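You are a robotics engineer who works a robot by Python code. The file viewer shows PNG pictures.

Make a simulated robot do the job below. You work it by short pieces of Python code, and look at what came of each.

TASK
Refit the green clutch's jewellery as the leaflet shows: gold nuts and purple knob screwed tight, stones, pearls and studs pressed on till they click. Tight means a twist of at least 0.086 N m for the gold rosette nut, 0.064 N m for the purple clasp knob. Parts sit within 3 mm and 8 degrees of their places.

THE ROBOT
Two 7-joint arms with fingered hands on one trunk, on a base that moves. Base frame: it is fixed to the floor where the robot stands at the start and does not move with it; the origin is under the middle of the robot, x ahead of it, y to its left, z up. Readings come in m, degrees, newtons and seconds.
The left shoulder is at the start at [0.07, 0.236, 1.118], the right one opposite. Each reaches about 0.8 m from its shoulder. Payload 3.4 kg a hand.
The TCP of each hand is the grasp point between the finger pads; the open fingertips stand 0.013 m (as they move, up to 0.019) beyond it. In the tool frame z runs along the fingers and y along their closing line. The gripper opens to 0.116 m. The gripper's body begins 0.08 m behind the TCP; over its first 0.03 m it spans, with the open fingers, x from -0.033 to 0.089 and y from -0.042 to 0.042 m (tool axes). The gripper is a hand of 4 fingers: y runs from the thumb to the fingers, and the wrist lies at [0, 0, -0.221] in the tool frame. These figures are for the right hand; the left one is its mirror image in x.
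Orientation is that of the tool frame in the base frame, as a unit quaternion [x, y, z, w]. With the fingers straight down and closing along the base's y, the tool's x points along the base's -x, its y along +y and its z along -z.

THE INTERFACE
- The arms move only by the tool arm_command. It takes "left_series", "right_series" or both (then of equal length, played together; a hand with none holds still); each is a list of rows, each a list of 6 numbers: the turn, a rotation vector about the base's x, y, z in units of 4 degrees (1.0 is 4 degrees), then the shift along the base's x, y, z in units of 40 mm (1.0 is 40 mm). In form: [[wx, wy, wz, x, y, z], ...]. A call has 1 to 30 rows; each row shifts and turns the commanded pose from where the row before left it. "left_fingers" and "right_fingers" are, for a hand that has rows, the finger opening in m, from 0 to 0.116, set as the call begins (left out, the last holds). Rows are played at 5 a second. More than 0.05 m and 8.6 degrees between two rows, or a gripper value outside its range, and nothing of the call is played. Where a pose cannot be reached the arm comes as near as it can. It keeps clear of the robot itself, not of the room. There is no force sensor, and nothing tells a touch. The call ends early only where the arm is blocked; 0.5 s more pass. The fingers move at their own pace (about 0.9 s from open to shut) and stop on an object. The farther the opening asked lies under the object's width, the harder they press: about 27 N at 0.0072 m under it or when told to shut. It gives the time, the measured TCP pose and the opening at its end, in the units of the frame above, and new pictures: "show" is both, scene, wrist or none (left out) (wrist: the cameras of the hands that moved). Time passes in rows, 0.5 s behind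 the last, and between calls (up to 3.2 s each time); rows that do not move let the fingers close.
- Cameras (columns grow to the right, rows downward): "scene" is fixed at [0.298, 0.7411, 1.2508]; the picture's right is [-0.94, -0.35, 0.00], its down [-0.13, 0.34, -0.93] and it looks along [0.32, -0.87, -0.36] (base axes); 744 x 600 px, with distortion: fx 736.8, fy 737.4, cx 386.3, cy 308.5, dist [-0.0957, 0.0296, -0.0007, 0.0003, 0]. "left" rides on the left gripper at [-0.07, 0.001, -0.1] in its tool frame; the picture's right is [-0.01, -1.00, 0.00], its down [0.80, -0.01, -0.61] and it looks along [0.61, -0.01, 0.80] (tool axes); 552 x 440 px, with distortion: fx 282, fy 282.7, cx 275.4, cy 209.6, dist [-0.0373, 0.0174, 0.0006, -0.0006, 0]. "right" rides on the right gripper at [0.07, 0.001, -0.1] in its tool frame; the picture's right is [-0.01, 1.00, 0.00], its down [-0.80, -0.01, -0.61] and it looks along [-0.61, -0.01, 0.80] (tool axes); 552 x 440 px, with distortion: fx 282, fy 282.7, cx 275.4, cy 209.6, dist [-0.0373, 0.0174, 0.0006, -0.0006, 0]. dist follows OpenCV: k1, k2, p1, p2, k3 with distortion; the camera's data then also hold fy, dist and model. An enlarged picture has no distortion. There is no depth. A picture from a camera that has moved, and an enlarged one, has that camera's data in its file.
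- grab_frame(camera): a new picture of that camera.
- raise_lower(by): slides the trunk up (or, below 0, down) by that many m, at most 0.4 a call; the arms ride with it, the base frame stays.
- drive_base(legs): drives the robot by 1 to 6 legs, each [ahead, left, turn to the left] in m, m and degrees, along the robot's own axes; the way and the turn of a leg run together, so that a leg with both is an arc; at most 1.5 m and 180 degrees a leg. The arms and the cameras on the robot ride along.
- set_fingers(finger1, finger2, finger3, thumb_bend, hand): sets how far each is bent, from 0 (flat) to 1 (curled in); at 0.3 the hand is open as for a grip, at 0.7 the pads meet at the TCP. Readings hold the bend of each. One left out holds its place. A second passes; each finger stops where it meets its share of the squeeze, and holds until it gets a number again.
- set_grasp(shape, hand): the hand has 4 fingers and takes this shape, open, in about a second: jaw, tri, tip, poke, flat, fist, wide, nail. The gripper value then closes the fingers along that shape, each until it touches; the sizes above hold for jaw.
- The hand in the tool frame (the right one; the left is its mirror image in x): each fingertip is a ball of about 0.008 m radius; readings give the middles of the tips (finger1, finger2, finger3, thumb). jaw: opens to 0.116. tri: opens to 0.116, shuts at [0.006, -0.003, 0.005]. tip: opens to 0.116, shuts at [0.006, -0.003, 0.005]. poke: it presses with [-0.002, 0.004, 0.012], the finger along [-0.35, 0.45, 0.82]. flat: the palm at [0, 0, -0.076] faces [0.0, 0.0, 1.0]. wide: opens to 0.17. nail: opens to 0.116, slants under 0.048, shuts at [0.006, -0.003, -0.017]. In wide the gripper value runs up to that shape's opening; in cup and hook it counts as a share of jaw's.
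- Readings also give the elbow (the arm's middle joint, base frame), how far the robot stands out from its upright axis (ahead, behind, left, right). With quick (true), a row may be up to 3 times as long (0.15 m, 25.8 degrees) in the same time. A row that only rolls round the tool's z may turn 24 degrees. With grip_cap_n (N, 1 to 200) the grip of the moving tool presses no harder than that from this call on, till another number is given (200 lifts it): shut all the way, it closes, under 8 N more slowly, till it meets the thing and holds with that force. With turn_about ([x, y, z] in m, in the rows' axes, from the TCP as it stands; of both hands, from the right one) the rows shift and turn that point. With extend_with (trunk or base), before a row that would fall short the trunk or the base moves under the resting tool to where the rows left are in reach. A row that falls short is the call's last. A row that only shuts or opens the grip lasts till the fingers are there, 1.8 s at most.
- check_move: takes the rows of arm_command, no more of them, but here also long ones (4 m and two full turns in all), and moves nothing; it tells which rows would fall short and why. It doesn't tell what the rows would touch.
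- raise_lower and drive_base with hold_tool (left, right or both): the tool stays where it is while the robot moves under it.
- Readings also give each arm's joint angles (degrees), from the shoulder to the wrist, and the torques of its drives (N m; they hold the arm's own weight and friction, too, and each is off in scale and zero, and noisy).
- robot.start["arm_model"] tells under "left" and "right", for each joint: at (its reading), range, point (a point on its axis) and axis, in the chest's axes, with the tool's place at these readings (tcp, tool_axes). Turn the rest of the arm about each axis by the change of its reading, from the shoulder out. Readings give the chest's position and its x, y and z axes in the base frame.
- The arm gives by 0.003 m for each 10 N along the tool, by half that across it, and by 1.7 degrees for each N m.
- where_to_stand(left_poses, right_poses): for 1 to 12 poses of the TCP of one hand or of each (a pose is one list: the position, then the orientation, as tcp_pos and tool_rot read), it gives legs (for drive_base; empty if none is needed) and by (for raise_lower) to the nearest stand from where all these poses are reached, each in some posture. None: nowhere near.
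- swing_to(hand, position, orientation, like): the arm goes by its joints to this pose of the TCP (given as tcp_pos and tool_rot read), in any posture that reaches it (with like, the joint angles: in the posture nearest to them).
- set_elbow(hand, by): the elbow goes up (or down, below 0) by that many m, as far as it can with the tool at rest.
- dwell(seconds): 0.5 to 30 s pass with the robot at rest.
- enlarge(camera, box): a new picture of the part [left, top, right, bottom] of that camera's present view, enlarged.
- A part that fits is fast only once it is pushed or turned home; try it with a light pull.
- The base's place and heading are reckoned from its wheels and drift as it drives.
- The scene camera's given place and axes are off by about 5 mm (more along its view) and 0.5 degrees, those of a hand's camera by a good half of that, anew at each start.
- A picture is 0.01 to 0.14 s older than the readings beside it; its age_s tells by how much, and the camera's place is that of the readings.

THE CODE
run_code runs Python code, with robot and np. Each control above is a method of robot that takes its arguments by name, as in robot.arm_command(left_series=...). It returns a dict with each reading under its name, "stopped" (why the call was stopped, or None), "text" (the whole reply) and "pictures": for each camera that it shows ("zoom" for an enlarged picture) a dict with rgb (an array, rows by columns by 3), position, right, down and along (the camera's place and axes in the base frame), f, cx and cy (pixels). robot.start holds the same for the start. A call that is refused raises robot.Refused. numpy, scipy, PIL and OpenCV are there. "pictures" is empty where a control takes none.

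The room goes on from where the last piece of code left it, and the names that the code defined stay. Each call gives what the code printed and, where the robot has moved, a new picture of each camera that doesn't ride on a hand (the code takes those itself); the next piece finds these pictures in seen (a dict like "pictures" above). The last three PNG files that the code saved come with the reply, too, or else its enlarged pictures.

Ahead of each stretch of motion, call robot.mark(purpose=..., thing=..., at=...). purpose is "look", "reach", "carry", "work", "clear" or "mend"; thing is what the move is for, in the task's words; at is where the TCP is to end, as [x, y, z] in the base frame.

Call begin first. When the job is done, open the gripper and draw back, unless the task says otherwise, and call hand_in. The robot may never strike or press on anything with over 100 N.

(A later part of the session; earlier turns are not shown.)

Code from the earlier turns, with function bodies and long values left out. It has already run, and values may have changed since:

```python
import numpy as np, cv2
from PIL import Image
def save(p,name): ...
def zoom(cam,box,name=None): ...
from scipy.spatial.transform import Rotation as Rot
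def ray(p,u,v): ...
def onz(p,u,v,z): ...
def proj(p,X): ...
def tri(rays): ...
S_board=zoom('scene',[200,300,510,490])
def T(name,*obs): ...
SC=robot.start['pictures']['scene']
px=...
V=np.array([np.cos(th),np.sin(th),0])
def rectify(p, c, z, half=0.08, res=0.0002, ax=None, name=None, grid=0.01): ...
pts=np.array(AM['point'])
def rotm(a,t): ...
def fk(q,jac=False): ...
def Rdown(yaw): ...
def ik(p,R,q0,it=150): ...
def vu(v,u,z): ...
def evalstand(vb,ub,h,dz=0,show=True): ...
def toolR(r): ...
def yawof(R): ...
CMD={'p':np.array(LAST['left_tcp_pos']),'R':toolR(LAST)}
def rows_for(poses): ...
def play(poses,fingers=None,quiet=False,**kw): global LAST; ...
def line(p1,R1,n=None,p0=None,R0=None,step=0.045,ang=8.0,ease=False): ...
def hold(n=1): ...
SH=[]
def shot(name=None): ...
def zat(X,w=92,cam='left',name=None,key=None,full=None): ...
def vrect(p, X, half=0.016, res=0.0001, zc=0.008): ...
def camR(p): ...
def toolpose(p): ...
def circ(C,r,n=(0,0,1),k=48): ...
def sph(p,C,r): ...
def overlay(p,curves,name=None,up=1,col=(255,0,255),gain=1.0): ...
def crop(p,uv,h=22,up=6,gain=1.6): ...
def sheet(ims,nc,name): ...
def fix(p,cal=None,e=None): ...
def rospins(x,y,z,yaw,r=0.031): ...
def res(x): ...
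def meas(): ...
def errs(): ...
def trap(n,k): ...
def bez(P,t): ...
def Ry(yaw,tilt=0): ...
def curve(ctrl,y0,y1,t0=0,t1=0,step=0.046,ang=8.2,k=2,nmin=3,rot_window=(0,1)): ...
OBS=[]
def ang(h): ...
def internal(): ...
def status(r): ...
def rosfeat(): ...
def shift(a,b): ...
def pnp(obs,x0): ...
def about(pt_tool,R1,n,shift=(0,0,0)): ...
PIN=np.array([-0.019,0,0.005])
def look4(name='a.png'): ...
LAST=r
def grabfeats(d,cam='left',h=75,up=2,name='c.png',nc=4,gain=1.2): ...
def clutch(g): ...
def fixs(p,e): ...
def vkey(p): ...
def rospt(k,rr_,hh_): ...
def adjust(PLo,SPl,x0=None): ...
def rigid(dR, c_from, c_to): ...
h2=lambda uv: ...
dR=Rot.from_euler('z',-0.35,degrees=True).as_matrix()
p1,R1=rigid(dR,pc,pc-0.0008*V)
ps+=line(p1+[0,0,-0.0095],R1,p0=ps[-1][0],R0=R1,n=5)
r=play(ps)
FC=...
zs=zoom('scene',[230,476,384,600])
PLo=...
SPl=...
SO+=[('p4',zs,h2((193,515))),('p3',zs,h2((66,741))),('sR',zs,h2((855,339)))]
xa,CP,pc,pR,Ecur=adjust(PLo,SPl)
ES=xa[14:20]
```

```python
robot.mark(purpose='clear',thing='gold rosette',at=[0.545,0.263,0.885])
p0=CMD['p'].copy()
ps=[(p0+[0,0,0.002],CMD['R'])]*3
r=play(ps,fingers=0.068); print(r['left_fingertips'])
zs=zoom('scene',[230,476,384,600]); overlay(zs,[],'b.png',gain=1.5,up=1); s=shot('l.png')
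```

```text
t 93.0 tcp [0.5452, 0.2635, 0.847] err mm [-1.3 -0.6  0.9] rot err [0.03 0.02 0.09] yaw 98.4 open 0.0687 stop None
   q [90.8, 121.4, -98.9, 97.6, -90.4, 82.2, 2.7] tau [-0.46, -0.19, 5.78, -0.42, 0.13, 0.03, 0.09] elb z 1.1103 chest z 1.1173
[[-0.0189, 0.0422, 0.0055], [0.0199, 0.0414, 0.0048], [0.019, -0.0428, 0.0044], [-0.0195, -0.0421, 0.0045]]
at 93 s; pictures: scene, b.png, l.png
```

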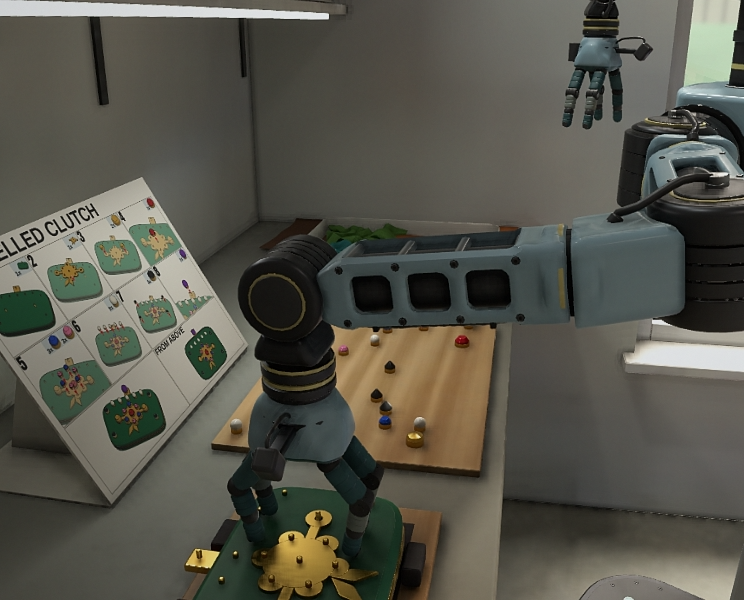

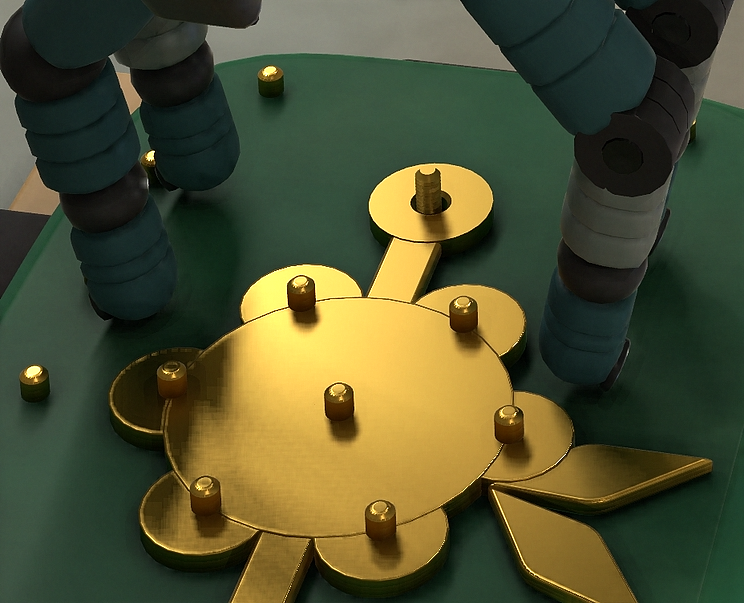

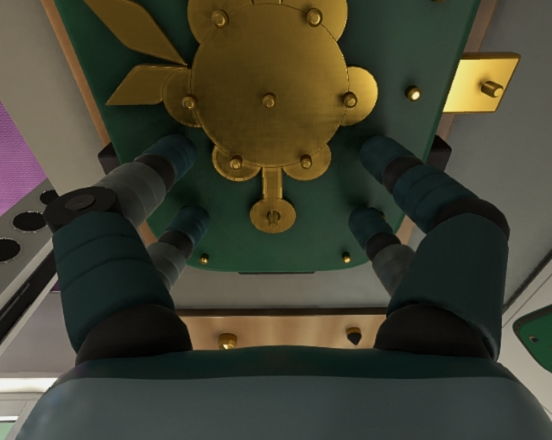

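```python
from scipy.ndimage import map_coordinates, gaussian_filter
from scipy.optimize import minimize
CAL=xa[32:39].copy()
ZB=0.7866; ZC=0.8286
# shapes: list of (kind, r, z, weight); kinds: 'full' circle, 'front' arc, 'back' arc, ('side', r, z0, z1), ('ball', r, zc)
SHP={
 'pin':[('full',.00135,.005,1),('full',.0025,.0039,1),('front',.0025,0,.7),('side',.0025,0,.0039)],
 'stud':[('full',.0015,.0122,1.5),('full',.0025,.0112,.7),('side',.0025,.005,.0112)],
 'cstud':[('full',.0015,.008,1.5),('full',.0025,.007,.7),('side',.0025,.001,.007)],
 'nut':[('front',.0106,0,1),('side',.0106,0,.0086),('full',.0106,.0086,1),('full',.0087,.0125,1)],
 'stone':[('front',.008,0,1),('front',.008,.006,1),('side',.008,0,.006),('full',.0039,.0121,1),('back',.0075,.008,.5)],
 'red':[('front',.0115,0,1),('front',.0115,.006,1),('side',.0115,0,.006),('full',.0056,.014,1),('back',.011,.008,.5)],
 'pearl':[('front',.007,0,1),('front',.007,.006,.7),('side',.007,0,.006),('ball',.0074,.009)],
 'spike':[('front',.008,0,1),('front',.008,.006,1),('side',.008,0,.0075),('full',.001,.0158,1)],
 'knob':[('front',.0077,0,1),('ball',.01125,.0126)],
}
def shape_curves(p,X,shp,axis=(0,0,1),sc=1.0,ds=0.0004):
    X=np.asarray(X,float); ax=np.asarray(axis,float); ax=ax/np.linalg.norm(ax); d=np.array(p['position'])-X; f=d-ax*(d@ax); f/=np.linalg.norm(f); s=np.cross(ax,f); out=[]
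    for it in shp:
        k=it[0]; r=it[1]*sc
        if k in('full','front','back'):
            a0,a1={'full':(-180,180),'front':(-75,75),'back':(105,255)}[k]; t=np.radians(np.linspace(a0,a1,max(12,int(r*np.radians(a1-a0)/ds))))
            out.append((X+ax*it[2]*sc+r*(np.cos(t)[:,None]*f+np.sin(t)[:,None]*s),it[3]))
        elif k=='side':
            zz=np.linspace(it[2],it[3],max(4,int((it[3]-it[2])/ds*0.6)))*sc; c=r/np.linalg.norm(d-ax*(d@ax)); c=min(c,0.9)
            for sg in(-1,1): out.append((X+zz[:,None]*ax+r*(c*f+sg*np.sqrt(1-c*c)*s),1))
        elif k=='ball':
            C=X+ax*it[2]*sc; dd=C-p['position']; L=np.linalg.norm(dd); dd/=L; u=ax-dd*(ax@dd); u/=np.linalg.norm(u); w=np.cross(dd,u); t=np.radians(np.linspace(-105,105,int(r*3.6/ds)))
            out.append((C-dd*r*r/L+r*np.sqrt(1-(r/L)**2)*(np.cos(t)[:,None]*u+np.sin(t)[:,None]*w),1))
    return out
def grads(p,sig):
    key=('g',sig); c=p.setdefault('_c',{})
    if key not in c:
        im=np.sqrt(np.asarray(p['rgb']).astype('float32')/255+0.01)
        c[key]=(np.stack([gaussian_filter(im[...,i],sig,order=(0,1)) for i in range(3)]),np.stack([gaussian_filter(im[...,i],sig,order=(1,0)) for i in range(3)]))
    return c[key]
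def samples(p,cur):
    UV=[];N=[];W=[]
    for c_,w in cur:
        uv=proj(p,c_); t=np.gradient(uv,axis=0); t/=np.linalg.norm(t,axis=1)[:,None]+1e-9; UV.append(uv);N.append(np.c_[-t[:,1],t[:,0]]);W.append(np.full(len(uv),w))
    return np.vstack(UV),np.vstack(N),np.concatenate(W)
def score(p,UV,N,W,sig):
    gx,gy=grads(p,sig); co=[UV[...,1],UV[...,0]]; e=0
    for i in range(3): e=e+(map_coordinates(gx[i],co,order=1)*N[:,0]+map_coordinates(gy[i],co,order=1)*N[:,1])**2
    e=np.sqrt(e)*sig; return (W*e/(e+0.03)).sum(-1)/W.sum()
def fitshape(p,X,shp,rng=0.003,axis=(0,0,1),free_depth=False):
    # p: corrected picture; X: first guess of base centre. Returns base centre on the plane z=X[2] (or with free depth), score
    X=np.asarray(X,float); L=np.linalg.norm(X-p['position']); pxm=p['f']/L; UV,N,W=samples(p,shape_curves(p,X,shp,axis))
    R=rng*pxm; sig=float(np.clip(round(pxm*0.00014,1),1.0,2.5)); g=np.arange(-R,R+1e-6,sig*1.2); G=np.stack(np.meshgrid(g,g),-1).reshape(-1,2)
    sub=slice(None,None,2); S=score(p,UV[sub][None]+G[:,None],N[sub],W[sub],sig); b=G[np.argmax(S)]
    X1=onz(p,*(proj(p,X)+b),X[2]); d=(X1-p['position'])/np.linalg.norm(X1-p['position'])
    def mk(x): return X1+np.array([x[0],x[1],0])*1e-3+(d*x[2]*5e-3 if len(x)>2 else 0)
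    def f(x): return -score(p,*samples(p,shape_curves(p,mk(x),shp,axis)),max(1.0,sig*0.6))
    n=3 if free_depth else 2
    o=minimize(f,np.zeros(n),method='Nelder-Mead',options=dict(initial_simplex=np.vstack([np.zeros(n),0.15*np.eye(n)]),xatol=0.01,fatol=1e-4))
    return mk(o.x),-o.fun
def show(p,X,shp,axis=(0,0,1),half=0.016,size=300,label='',gain=1.3,extra=()):
    zc=np.mean([it[2] for it in shp]); c=proj(p,np.asarray(X)+np.asarray(axis)*zc); h=half*p['f']/np.linalg.norm(X-p['position']); up=size/(2*h)
    im=np.clip(np.asarray(p['rgb']).astype(float)*gain,0,255).astype('uint8'); M=np.array([[up,0,size/2-c[0]*up],[0,up,size/2-c[1]*up]])
    o=cv2.warpAffine(im,M,(size,size),flags=cv2.INTER_CUBIC)
    for c_,w in list(shape_curves(p,X,shp,axis,ds=0.0007))+list(extra):
        for q in (proj(p,c_)-c)*up+size/2: cv2.circle(o,(int(q[0]*16),int(q[1]*16)),12,(255,0,255),-1,cv2.LINE_AA,4)
    cv2.putText(o,label,(3,14),0,0.5,(255,255,255),1); return o
def inview(pf,X,m=14):
    if (np.asarray(X)-pf['position'])@pf['along']<0.02: return False
    u,v=proj(pf,X); return m<u<552-m and m<v<440-m
def look(X,shp,rng=0.003,w=92,**kw):
    z=fix(zat(np.asarray(X)+[0,0,np.mean([it[2] for it in shp])],w=w,full=fix(SH[-1]['full']))); z['_c']={}
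    Y,sc=fitshape(z,X,shp,rng,**kw); return Y,sc,z
G=xa[:14].copy(); Rc=Rot.from_euler('z',G[3],degrees=True).as_matrix(); OC=np.r_[G[:2],ZC]
PINS={k:np.r_[v[:2],ZC] for k,v in clutch(G).items() if k[0] in 'pfn'}
PINS['sL']=np.r_[CP['sL'][:2],ZC]; PINS['sR']=np.r_[CP['sR'][:2],ZC]; PINS['clasp']=CP['clasp']-[0,0,0.008+(G[2]-ZC)]
for k,a in {'r0':0,'r60':60,'r120':120,'r180':180,'r240':240,'r300':300}.items(): PINS[k]=OC+Rc@np.array([0.0311*np.cos(np.radians(a)),0.0311*np.sin(np.radians(a)),0.004])
PINS['rc']=OC+[0,0,0.004]
def pinshape(k): return SHP['stud'] if k in('sL','sR') else SHP['cstud'] if k=='clasp' else SHP['pin']
ims=[];pf=fix(SH[-1]['full']); M0={}
for k in ['p3','fR','nR','sR','clasp','rc','r0','r60','r120','r180','r240','r300']:
    Y,sc,z=look(PINS[k],pinshape(k),rng=0.002); M0[k]=Y; ims.append(show(z,Y,pinshape(k),half=0.007,size=200,label=k)); print(k,np.round((Y-PINS[k])@Rc*1e3,2),round(sc,2))
sheet(ims,6,'a.png')
```

```text
p3 [1.   0.21 0.  ] 0.64
fR [0.9  0.22 0.  ] 0.68
nR [0.87 0.21 0.  ] 0.63
sR [1.01 0.52 0.  ] 0.49
clasp [0.8  0.15 0.  ] 0.72
rc [ 1.3  -0.44  0.  ] 0.55
r0 [ 1.3  -0.74  0.  ] 0.64
r60 [ 1.52 -0.66  0.  ] 0.54
r120 [ 1.58 -0.31  0.  ] 0.45
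r180 [ 1.41 -0.23  0.  ] 0.57
r240 [ 1.18 -0.28  0.  ] 0.54
r300 [ 1.16 -0.59  0.  ] 0.59
at 93 s; pictures: a.png
```

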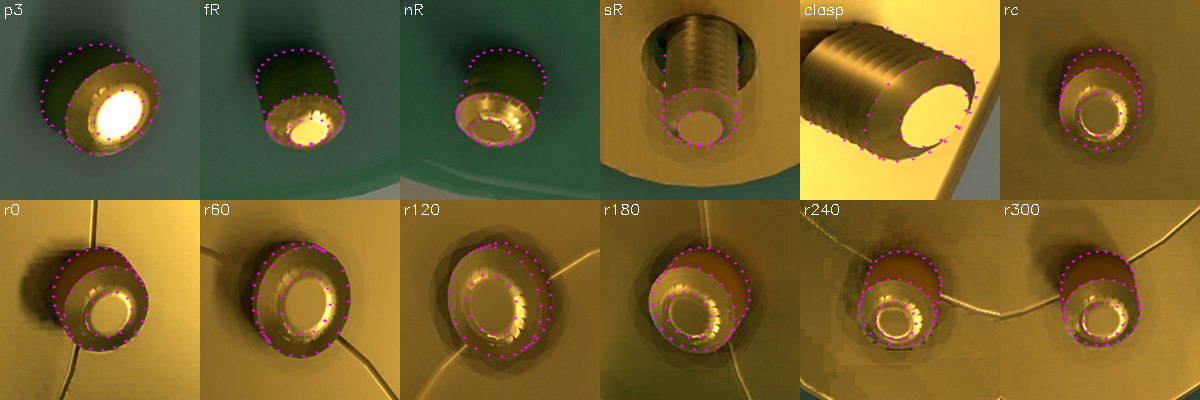

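```python
for k in PINS:
    if k[0]=='r': PINS[k]=M0[k]-Rc@np.array([0.0009,0.0002,0])
def kind(k): return {'nut':'nut','pin':'stone','blu':'stone','pea':'pearl','stu':'spike','red':'red','pur':'knob'}[k[:3]]
Sb=fixs(S_board,ES); Sb['_c']={}; PS={}; ims=[]
for k,(u,v) in px.items():
    X=onz(Sb,u,v,ZB+0.003); X[2]=ZB; Y,sc=fitshape(Sb,X,SHP[kind(k)],rng=0.004); PS[k]=Y
known={}
for k,i,key in [('red',0,'red'),('pink3',0,'red'),('purple',0,'red'),('pink2',0,'mid'),('pearl1',0,'mid'),('blue1',0,'mid'),('nutA',1,None),('pearl5',1,None),('blue2',0,None),('stud4',0,None),('pearl2',0,None)]:
    p=fix(SH[i]['z'][key] if key else SH[i]['full']); p['_c']={}; Y,sc=fitshape(p,PS[k],SHP[kind(k)],rng=0.006); known[k]=Y; print(k,np.round((Y-PS[k])*1e3,1),round(sc,2)); ims.append(show(p,Y,SHP[kind(k)],size=200,label=k))
sheet(ims,6,'a.png')
A=np.array([np.r_[PS[k][:2],1] for k in known]); B=np.array([(known[k]-PS[k])[:2] for k in known]); Mx=np.linalg.lstsq(A,B,rcond=None)[0]; print(np.round((A@Mx-B)*1e3,1).T)
PART={k:PS[k]+np.r_[np.r_[PS[k][:2],1]@Mx,0] for k in PS}
```

```text
red [-3.4  3.4  0. ] 0.58
pink3 [-3.7  3.8  0. ] 0.51
purple [-3.9  3.5  0. ] 0.54
pink2 [-3.5  2.3  0. ] 0.57
pearl1 [-3.4  2.8  0. ] 0.75
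blue1 [-3.7  2.8  0. ] 0.61
nutA [-1.8  0.7  0. ] 0.49
pearl5 [-2.6  3.   0. ] 0.75
blue2 [-2.9  2.8  0. ] 0.77
stud4 [-2.3  3.5  0. ] 0.81
pearl2 [-2.5  3.4  0. ] 0.72
[[-0.1 -0.1  0.   0.2  0.   0.1 -0.4  0.3 -0.2  0.2 -0.2]
 [-0.4 -0.5 -0.3  0.8  0.3  0.5  1.6 -0.6  0.3 -1.  -0.6]]
at 93 s; pictures: a.png
```

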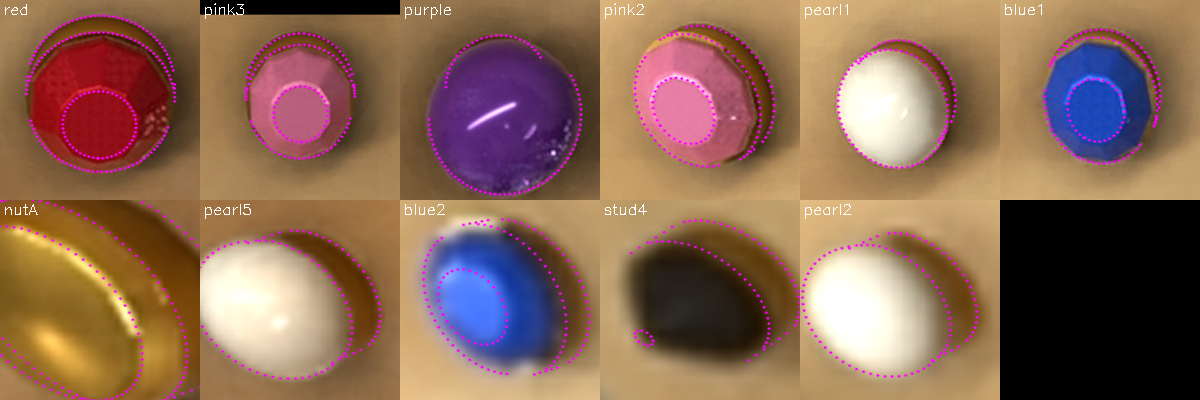

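```python
DIM={'nut':(.0108,.014),'stone':(.008,.0122),'red':(.0115,.014),'pearl':(.0074,.0164),'spike':(.008,.016),'knob':(.0113,.024),'pin':(.0025,.005)}
PLACED={}
def obstacles(skip=()):
    o=[(k,X,)+DIM[kind(k)] for k,X in PART.items() if k not in skip and k not in PLACED]
    o+=[(k,X,)+DIM[kind(k)] for k,(X,_) in PLACED.items() if k not in skip]
    used={pn for _,pn in PLACED.values()}
    o+=[(k,X,.0025,.0122 if k in('sL','sR') else .008 if k=='clasp' else .005) for k,X in PINS.items() if k not in used and k not in skip]
    for (u0,v0),(u1,v1) in (((205,313),(293,319)),((182,351),(274,356))):
        a,b=onz(Sb,u0,v0,ZB)+[-.003,.003,0],onz(Sb,u1,v1,ZB)+[-.003,.003,0]
        o+=[('rail',a+(b-a)*t,.003,.007) for t in np.linspace(0.05,0.95,9)]
    return o
def pose(pinch,yaw,tilt):
    R=Ry(yaw,tilt); return np.asarray(pinch,float)-R@PIN,R
def clearance(pinch,yaw,tilt,o0,o1,obs):
    p,R=pose(pinch,yaw,tilt); S=[]
    for o in np.linspace(o0,o1,4):
        for sg in(-1,1):
            for up,out in((-.001,0),(.009,.004),(.019,.008)): S.append((-.019,sg*(o/2+.008+out),.005-up))
    for o in np.linspace(o0,0,4):
        for sg in(-1,1):
            for up,out in((-.002,0),(.009,.004)): S.append((.019,sg*(o/2+.008+out),.005-up))
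    S=p+np.array(S)@R.T; best=(1,None)
    for k,X,r_,h in obs:
        if np.linalg.norm((X-p)[:2])>0.09: continue
        dh=np.maximum(np.linalg.norm(S[:,:2]-X[:2],axis=1)-r_,0); dz=np.maximum(S[:,2]-X[2]-h,0); d=np.min(np.hypot(dh,dz))-.0085
        if d<best[0]: best=(d,k)
    return best
CH_p=np.array([0.1465,-0.2665,1.119]); CH_R=Rot.from_euler('z',-18.06,degrees=True).as_matrix()
def reach(pinch,yaw,tilt):
    p,R=pose(pinch,yaw,tilt); q,e=ik(CH_R.T@(p-CH_p),CH_R.T@R,np.radians([80,70,-95,100,-95,80,0]),it=60) 
    w=p+R@np.array([0,0,-0.221]); d=np.linalg.norm(w-(CH_p+CH_R@pts[1]))
    return d,np.degrees(q),e
def wristd(pinch,yaw,tilt):
    p,R=pose(pinch,yaw,tilt); return np.linalg.norm(p+R@np.array([0,0,-0.221])-(CH_p+CH_R@pts[1]))
def pinchnow(): return CMD['p']+CMD['R']@PIN
def pmeas():
    tp,Rt=meas(); return tp+Rt@PIN
ST={'yaw':yawof(CMD['R']),'tilt':1.2}
def travel(ctrl,yaw,tilt,**kw):
    ps=curve(ctrl,ST['yaw'],yaw,ST['tilt'],tilt,**kw); return [(p-R@PIN,R) for p,R in ps]
def go(ps,yaw=None,tilt=None,**kw):
    c=robot.check_move(left_series=rows_for(ps[:30]))['text']
    if not c.startswith('every row is in reach'): print('NOT RUN:',c); return None
    r=play(ps,**kw)
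    if yaw is not None: ST['yaw']=yaw
    if tilt is not None: ST['tilt']=tilt
    return r
HG=0.0110; E0=np.array([-0.002,-0.001,0.0005])
k='nutA'; X=PART[k]+[0,0,HG]
for yaw in range(-140,170,15): print(yaw,[np.round(clearance(X,yaw,10,0.034,0.02,obstacles([k]))[0]*1e3,1),clearance(X,yaw,10,0.034,0.02,obstacles([k]))[1]],round(wristd(X+[0,0,0.02],yaw,10),3),end=' | ')
```

```text
-140 [np.float64(1.5), 'pearl5'] 0.247 | -125 [np.float64(8.3), 'pearl5'] 0.25 | -110 [np.float64(10.5), 'blue3'] 0.254 | -95 [np.float64(13.6), 'blue3'] 0.258 | -80 [np.float64(19.4), 'blue3'] 0.263 | -65 [np.float64(18.7), 'pearl5'] 0.268 | -50 [np.float64(13.0), 'pearl5'] 0.273 | -35 [np.float64(7.2), 'pearl5'] 0.278 | -20 [np.float64(0.2), 'pearl5'] 0.281 | -5 [np.float64(-4.9), 'pearl5'] 0.284 | 10 [np.float64(-5.8), 'pearl5'] 0.285 | 25 [np.float64(-2.8), 'pearl5'] 0.285 | 40 [np.float64(2.9), 'pearl5'] 0.284 | 55 [np.float64(-3.5), 'pearl5'] 0.282 | 70 [np.float64(-8.5), 'pearl5'] 0.278 | 85 [np.float64(-8.5), 'pearl5'] 0.274 | 100 [np.float64(-8.3), 'pearl5'] 0.269 | 115 [np.float64(-8.5), 'pearl5'] 0.264 | 130 [np.float64(-8.1), 'pearl5'] 0.259 | 145 [np.float64(-2.4), 'pearl5'] 0.254 | 160 [np.float64(-0.0), 'blue3'] 0.251 |
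at 93 s; pictures: none, as the robot has not moved
```

```python
def approach(k,yaw,tilt,op,hov=0.022,via=0.885):
    X=PART[k]+[0,0,HG]; robot.mark(purpose='reach',thing=NAME(k),at=[float(x) for x in pose(X,yaw,tilt)[0]])
    p0=pinchnow(); end=X+[0,0,hov]-E0; mid=(p0+end)/2; mid[2]=via-0.015; mid+=V*max(0,0.57-mid@V)
    ctrl=[p0,np.r_[p0[:2],via+0.015],mid,np.r_[end[:2],via-0.01],end]
    ps=travel(ctrl,yaw,tilt,k=2,rot_window=(0.05,0.97)); r=go(ps,yaw,tilt,fingers=op)
    return r
def NAME(k): return {'nut':'gold rosette nut','pin':'pink stone','blu':'blue stone','pea':'pearl','stu':'black stud','red':'red stone','pur':'purple clasp knob'}[k[:3]]
def see(k,rng=0.004,name='a.png',size=400):
    shot(); Y,sc,z=look(PART[k],SHP[kind(k)],rng=rng,w=110); print(k,'moved mm',np.round((Y-PART[k])*1e3,1),'score',round(sc,2),'pinch-part mm',np.round((pmeas()-Y)*1e3,1))
    if name: Image.fromarray(show(z,Y,SHP[kind(k)],size=size,label=k)).save(name)
    return Y,z
r=approach('nutA',-50,10,0.034); print(r['left_fingertips'])
Y,z=see('nutA',size=600)
```

```text
t 98.0 tcp [0.5152, 0.0338, 0.8273] err mm [-0.2 -0.3 -0. ] rot err [0.07 0.09 0.11] yaw -49.9 open 0.0334 stop None
   q [80.0, 105.4, -96.6, 135.7, -100.0, 86.8, -90.5] tau [2.04, 1.29, 4.85, 0.52, -0.01, 0.13, 0.02] elb z 1.1211 chest z 1.1164
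[[-0.0191, 0.0247, 0.0052], [0.0191, 0.025, 0.0052], [0.0191, -0.0254, 0.0051], [-0.0197, -0.0246, 0.0043]]
nutA moved mm [-0.4  0.7  0. ] score 0.43 pinch-part mm [-0.6 -0.1 33.4]
at 98 s; pictures: scene, a.png
```

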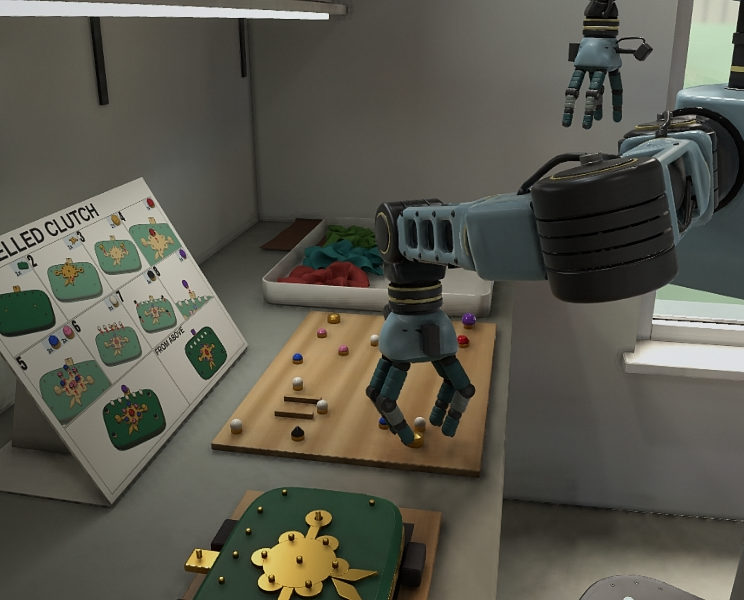

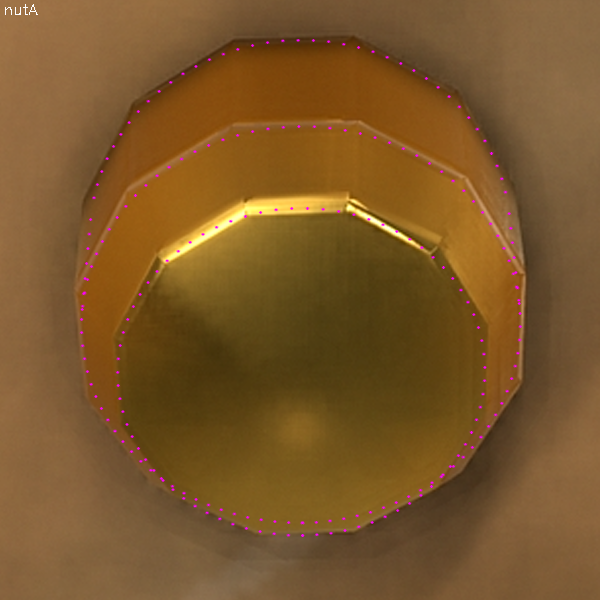

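```python
SHP['nut']=[('front',.01085,0,1),('side',.01085,0,.0086),('full',.01085,.0086,1),('full',.009,.0127,1)]
def shift_to(target,n=4,first=0.35):
    d=np.asarray(target)-pmeas(); p0=CMD['p'].copy(); s=trap(n,1)
    return [(p0+np.r_[d[:2]*min(1,a/first),d[2]*a],CMD['R']) for a in s]
def intool(Y):
    tp,Rt=meas(); return Rt.T@(Y-tp)
PART['nutA']=Y
r=go(shift_to(Y+[0,0,HG])); shot(); print('pinch-part',np.round((pmeas()-Y)*1e3,1),r['left_fingertips'])
r=play(hold(1),fingers=0.0,grip_cap_n=7); print(r['left_fingertips'])
Y,z=see('nutA',size=600,rng=0.003); INH=intool(Y); print('in tool',INH*1e3)
overlay(zat(Y+[0,0,0.01],w=124,cam='scene',full=fixs(SC,ES)),[],'b.png',gain=1.6);
```

```text
t 99.4 tcp [0.5169, 0.0326, 0.8072] err mm [ 0.9 -1.5  2.3] rot err [0.09 0.07 0.37] yaw -49.6 open 0.0333 stop None
   q [77.7, 103.8, -98.7, 134.1, -102.6, 83.2, -89.8] tau [1.51, 0.95, 4.16, 0.51, 0.03, -0.36, 0.05] elb z 1.1208 chest z 1.1151
pinch-part [ 0.  -0.4 14. ] [[-0.0191, 0.0247, 0.0052], [0.0191, 0.025, 0.0052], [0.0191, -0.0254, 0.0051], [-0.0197, -0.0246, 0.0043]]
t 100.3 tcp [0.5152, 0.0323, 0.8088] err mm [-0.8 -1.8  3.9] rot err [-0.19  0.09  0.02] yaw -50.0 open 0.0161 stop None
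   q [77.7, 103.8, -98.7, 134.2, -102.4, 83.1, -89.9] tau [1.81, 1.56, 4.38, -0.34, -0.31, 0.13, 0.08] elb z 1.1193 chest z 1.1151
[[-0.0192, 0.0179, 0.005], [0.0189, 0.0141, 0.0052], [0.0189, -0.016, 0.0052], [-0.0178, -0.0185, 0.0053]]
nutA moved mm [-1.1 -1.3  0. ] score 0.42 pinch-part mm [ 0.1 -0.7 12.7]
in tool [-20.629    0.4081  17.5781]
at 100 s; pictures: scene, a.png, b.png
```

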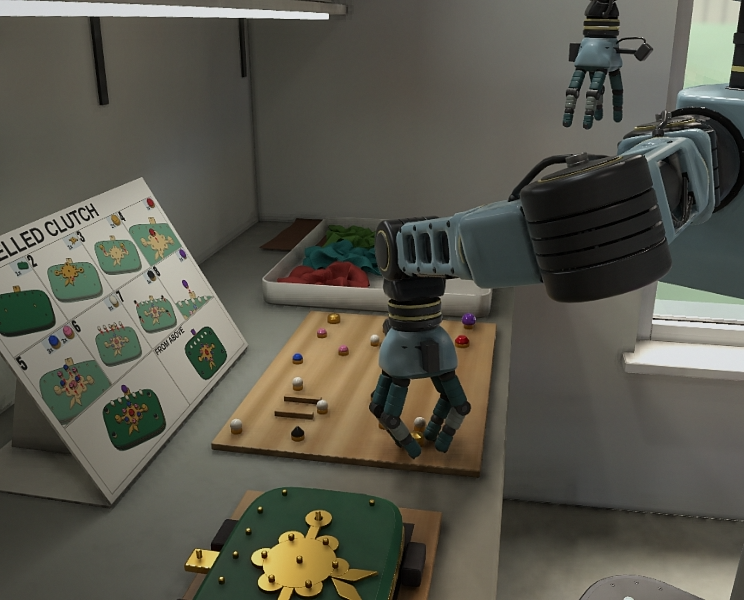

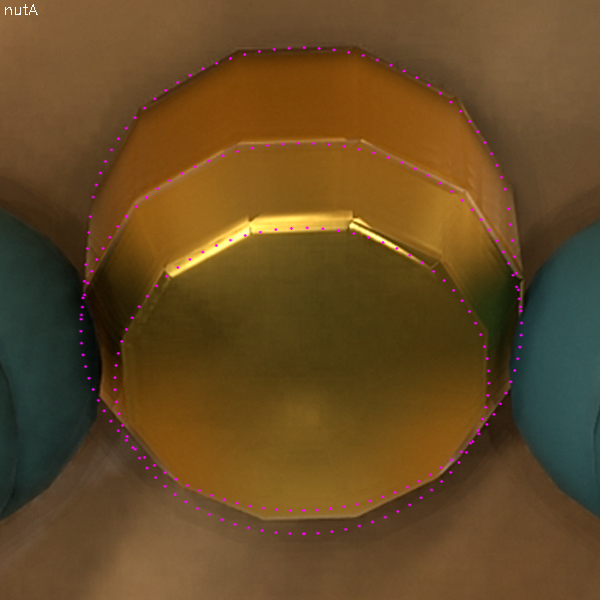

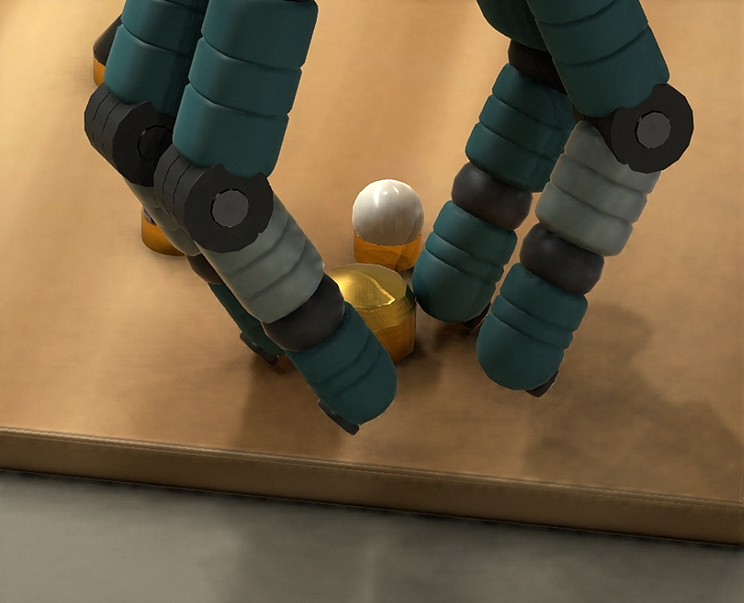

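```python
robot.mark(purpose='carry',thing='gold rosette nut',at=[0.545,0.242,0.86])
p0=CMD['p'].copy(); r=play([(p0+[0,0,dz],CMD['R']) for dz in (0.004,0.010,0.017,0.022)]); print(r['left_fingertips'])
def inhand(k,guess,rng=0.002,free=True,name='a.png',size=500):
    tp,Rt=meas(); Y,sc,z=look(tp+Rt@guess,SHP[kind(k)],rng=rng,w=110,free_depth=free); I=intool(Y); print(k,'in tool',np.round(I*1e3,2),'change',np.round((I-guess)*1e3,2),'score',round(sc,2))
    if name: Image.fromarray(show(z,Y,SHP[kind(k)],size=size,label=k)).save(name)
    return I,z
shot(); I,z=inhand('nutA',INH)
```

```text
t 101.7 tcp [0.5145, 0.0323, 0.8277] err mm [-1.5 -1.8  0.8] rot err [ 0.03 -0.01  0.11] yaw -49.9 open 0.0002 stop None
   q [78.9, 105.2, -95.7, 135.7, -99.9, 86.5, -90.2] tau [2.63, 1.58, 5.09, 0.15, 0.1, 0.29, 0.02] elb z 1.1219 chest z 1.1139
[[-0.0186, 0.0093, 0.0049], [0.0197, 0.0052, 0.0044], [0.0188, -0.0069, 0.0061], [-0.0181, -0.0067, 0.0049]]
nutA in tool [-20.79   0.82  21.19] change [-0.16  0.41  3.61] score 0.21
at 102 s; pictures: scene, a.png
```

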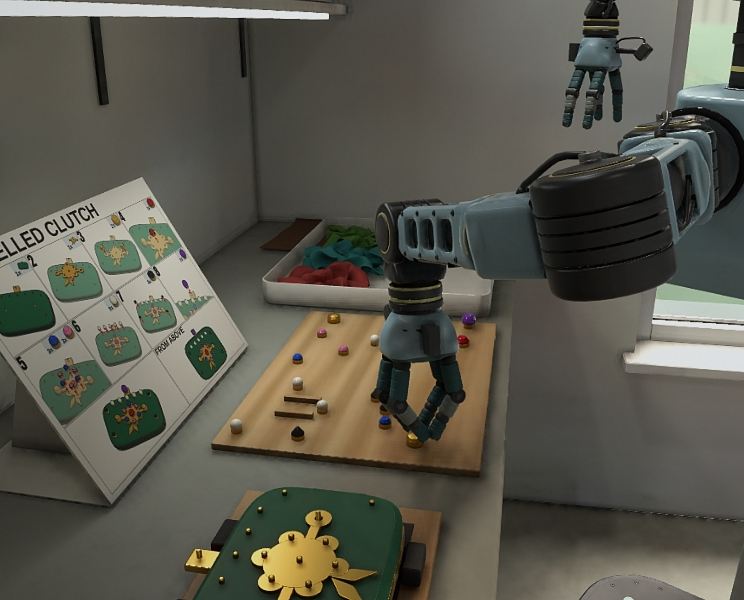

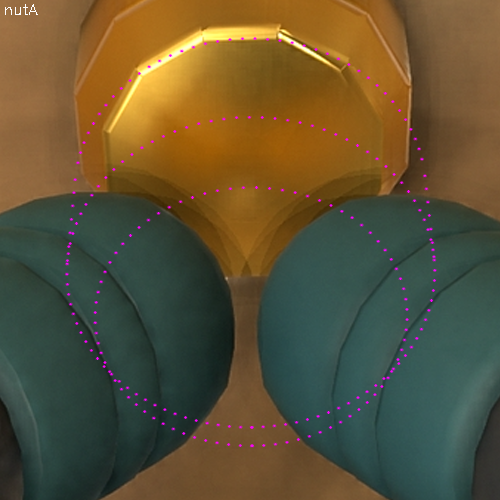

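```python
Y,z=see('nutA',rng=0.006,name=None); PART['nutA']=Y
zz=zoom('left',[205,95,355,215]); tp,Rt=meas()
overlay(fix(zz),[sph(fix(zz),tp+Rt@np.array(f),0.008) for f in LAST['left_fingertips']],'a.png',gain=1.6,up=1)
zs=fixs(zat(pmeas(),w=124,cam='scene',full=fixs(SC,ES)),ES)
im=overlay(zs,[sph(zs,tp+Rt@np.array(f),0.008) for f in LAST['left_fingertips']]+[c_ for c_,w in shape_curves(zs,Y,SHP['nut'])],None,gain=1.8,up=2); Image.fromarray(im[350:950,400:1100]).save('b.png')
```

```text
nutA moved mm [ 0.7 -1.   0. ] score 0.39 pinch-part mm [-0.2 -1.6 33.1]
at 102 s; pictures: a.png, b.png
```

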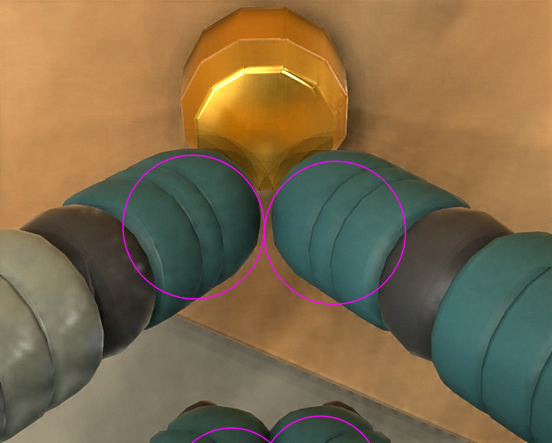

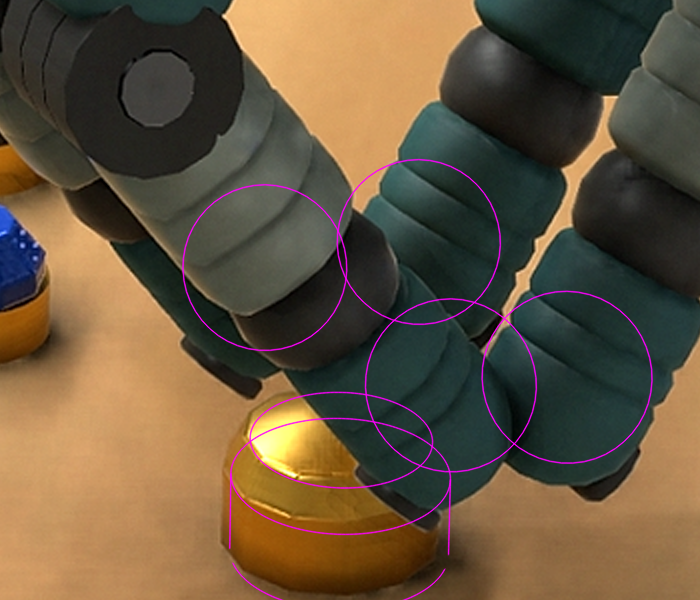

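```python
robot.mark(purpose='mend',thing='gold rosette nut',at=[float(x) for x in pose(Y+[0,0,HG],-50,1.5)[0]])
e=pmeas()-pinchnow(); p0=pinchnow(); tgt=Y+[0,0,0.0108]-e
ps=travel([p0,np.r_[tgt[:2],p0[2]],np.r_[tgt[:2],p0[2]-0.004],tgt],-50,1.5,k=2,nmin=7,rot_window=(0,0.5))
r=go(ps,-50,1.5,fingers=0.031); shot(); print('pinch-part',np.round((pmeas()-Y)*1e3,1),r['left_fingertips'])
r=play(hold(6),fingers=0.0,grip_cap_n=5); print(r['left_fingertips'])
Y,z=see('nutA',size=600,rng=0.003); INH=intool(Y); print('in tool',INH*1e3)
def sceneshot(X,name='b.png',gain=1.7,box=(350,950,400,1100)):
    zs=fixs(zat(X,w=124,cam='scene',full=fixs(SC,ES)),ES); im=overlay(zs,[],None,gain=gain,up=2); c=(proj(zs,X)*2).astype(int)
    t=int(np.clip(c[1]-300,0,im.shape[0]-500)); l=int(np.clip(c[0]-350,0,im.shape[1]-700)); Image.fromarray(im[t:t+500,l:l+700]).save(name); return zs
sceneshot(Y+[0,0,0.008]);
```

```text
t 103.4 tcp [0.514, 0.0349, 0.804] err mm [-1.5 -1.6  2.1] rot err [-0.09 -0.07  0.31] yaw -49.7 open 0.032 stop None
   q [80.3, 112.3, -102.8, 136.9, -104.0, 73.9, -95.4] tau [0.27, 1.57, 4.25, 0.35, 0.0, 0.0, 0.03] elb z 1.1221 chest z 1.1162
pinch-part [-0.4  0.8 11.1] [[-0.019, 0.0236, 0.0039], [0.0191, 0.024, 0.0048], [0.0191, -0.0235, 0.0038], [-0.0185, -0.0235, 0.0041]]
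t 105.3 tcp [0.5139, 0.0346, 0.8039] err mm [-1.6 -1.9  2. ] rot err [-0.2  -0.02  0.31] yaw -49.7 open 0.0126 stop None
   q [80.3, 112.3, -102.8, 136.9, -104.0, 73.7, -95.4] tau [0.3, 0.68, 3.98, 0.03, 0.01, 0.02, 0.03] elb z 1.1221 chest z 1.1161
[[-0.0183, 0.018, 0.004], [0.0192, 0.0052, 0.0044], [0.0185, -0.0075, 0.0042], [-0.018, -0.016, 0.0037]]
nutA moved mm [1.3 0.5 0. ] score 0.41 pinch-part mm [-1.7 -0.  11. ]
in tool [-20.3542   1.3527  15.9274]
at 105 s; pictures: scene, a.png, b.png
```

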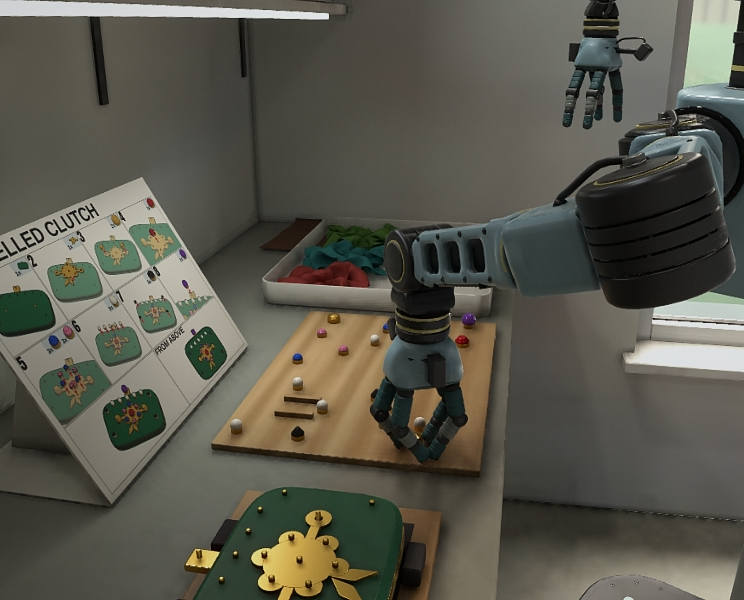

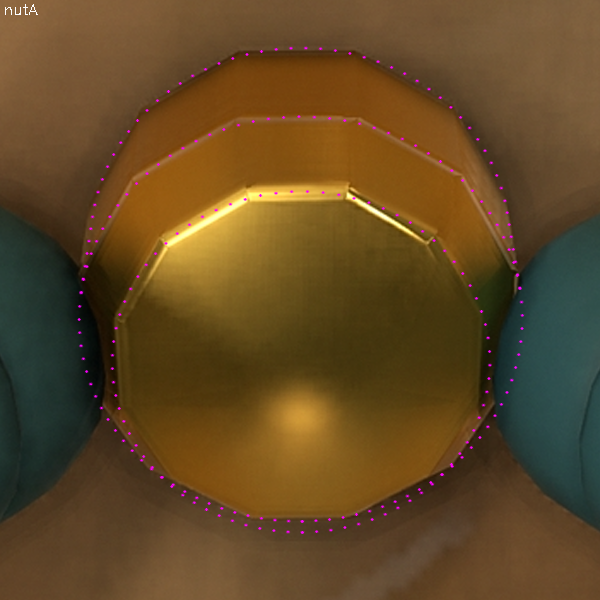

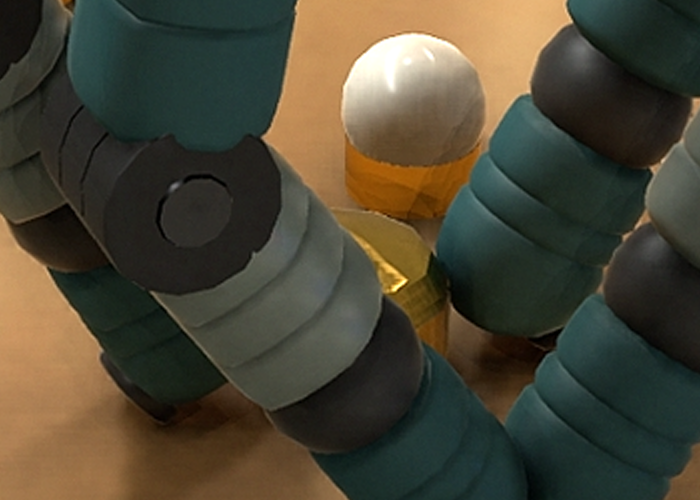

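```python
p0=CMD['p'].copy(); r=play([(p0+[0,0,dz],CMD['R']) for dz in (0.003,0.006,0.010)]); print(r['left_fingertips'])
shot(); I,z=inhand('nutA',INH); print(pmeas()-Y); sceneshot(Y+[0,0,0.008]);
```

```text
t 106.5 tcp [0.5154, 0.0359, 0.8115] err mm [-0.1 -0.6 -0.4] rot err [-0.09 -0.07  0.31] yaw -49.7 open 0.0104 stop None
   q [80.6, 113.0, -101.2, 137.3, -102.6, 75.3, -96.0] tau [1.23, 0.61, 5.0, 0.24, 0.15, 0.13, 0.05] elb z 1.1261 chest z 1.1161
[[-0.0183, 0.018, 0.004], [0.0197, 0.0043, 0.005], [0.0185, -0.0075, 0.0042], [-0.0175, -0.016, 0.006]]
nutA in tool [-19.35   1.49  19.47] change [1.   0.14 3.55] score 0.47
[-0.0011  0.0025  0.0201]
at 107 s; pictures: scene, a.png, b.png
```

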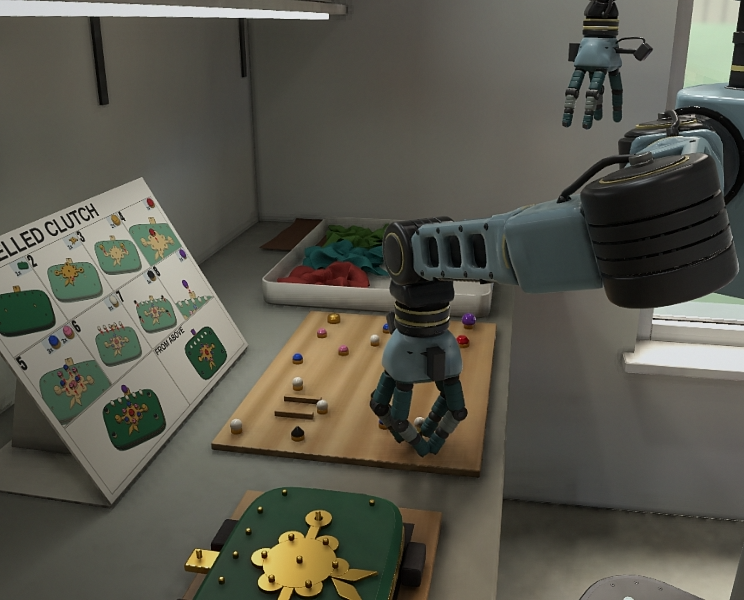

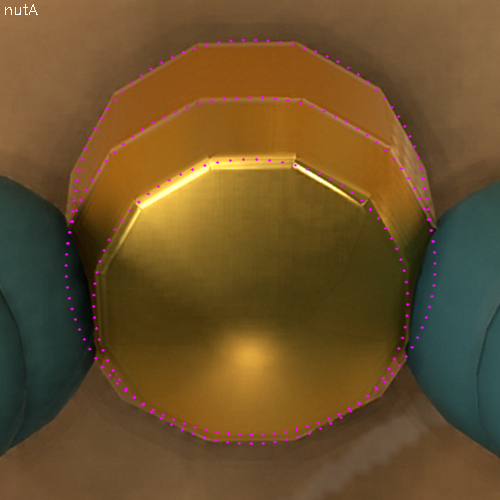

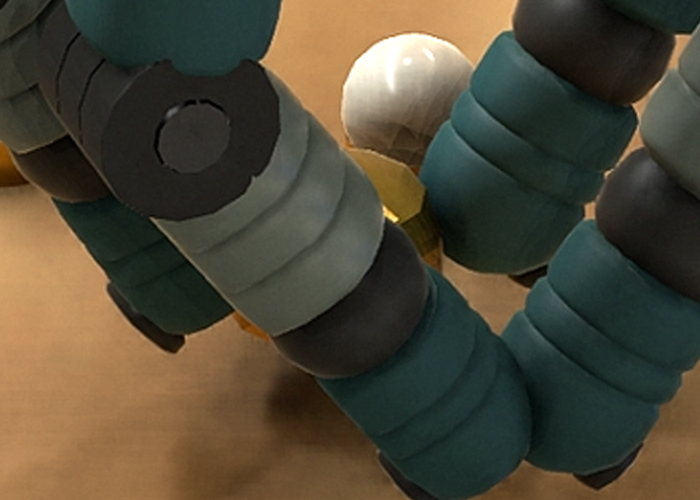

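```python
zA=z; IA=I
p0=CMD['p'].copy(); r=play([(p0+[0,0,dz],CMD['R']) for dz in (0.004,0.011,0.018,0.022)]); print(r['left_fingertips'])
shot(); I,z=inhand('nutA',IA,name=None); print(proj(zA,toolpose(SH[-2]['full'])[0]+toolpose(SH[-2]['full'])[1]@IA),proj(z,meas()[0]+meas()[1]@I))
def samebox(z0):
    # picture with the same box as z0 (left camera)
    return None
ims=[]
for p_,s_ in ((zA,SH[-2]),(z,SH[-1])):
    tp,Rt=toolpose(s_['full']); ims.append(show(p_,tp+Rt@IA,SHP['nut'],size=450))
sheet(ims,2,'a.png')
```

```text
t 107.7 tcp [0.5154, 0.0378, 0.8339] err mm [-0.1  1.3 -0. ] rot err [-0.09 -0.07  0.31] yaw -49.7 open 0.0104 stop None
   q [85.2, 114.7, -100.7, 138.5, -100.3, 80.0, -97.1] tau [1.22, 0.6, 4.94, 0.34, 0.15, 0.2, 0.01] elb z 1.1217 chest z 1.1176
[[-0.0183, 0.018, 0.004], [0.0185, 0.0041, 0.0038], [0.0185, -0.0075, 0.0042], [-0.0175, -0.016, 0.006]]
nutA in tool [-19.4    1.46  19.39] change [-0.05 -0.03 -0.09] score 0.43
[277.3717 191.6668] [277.6904 199.1699]
at 108 s; pictures: scene, a.png
```

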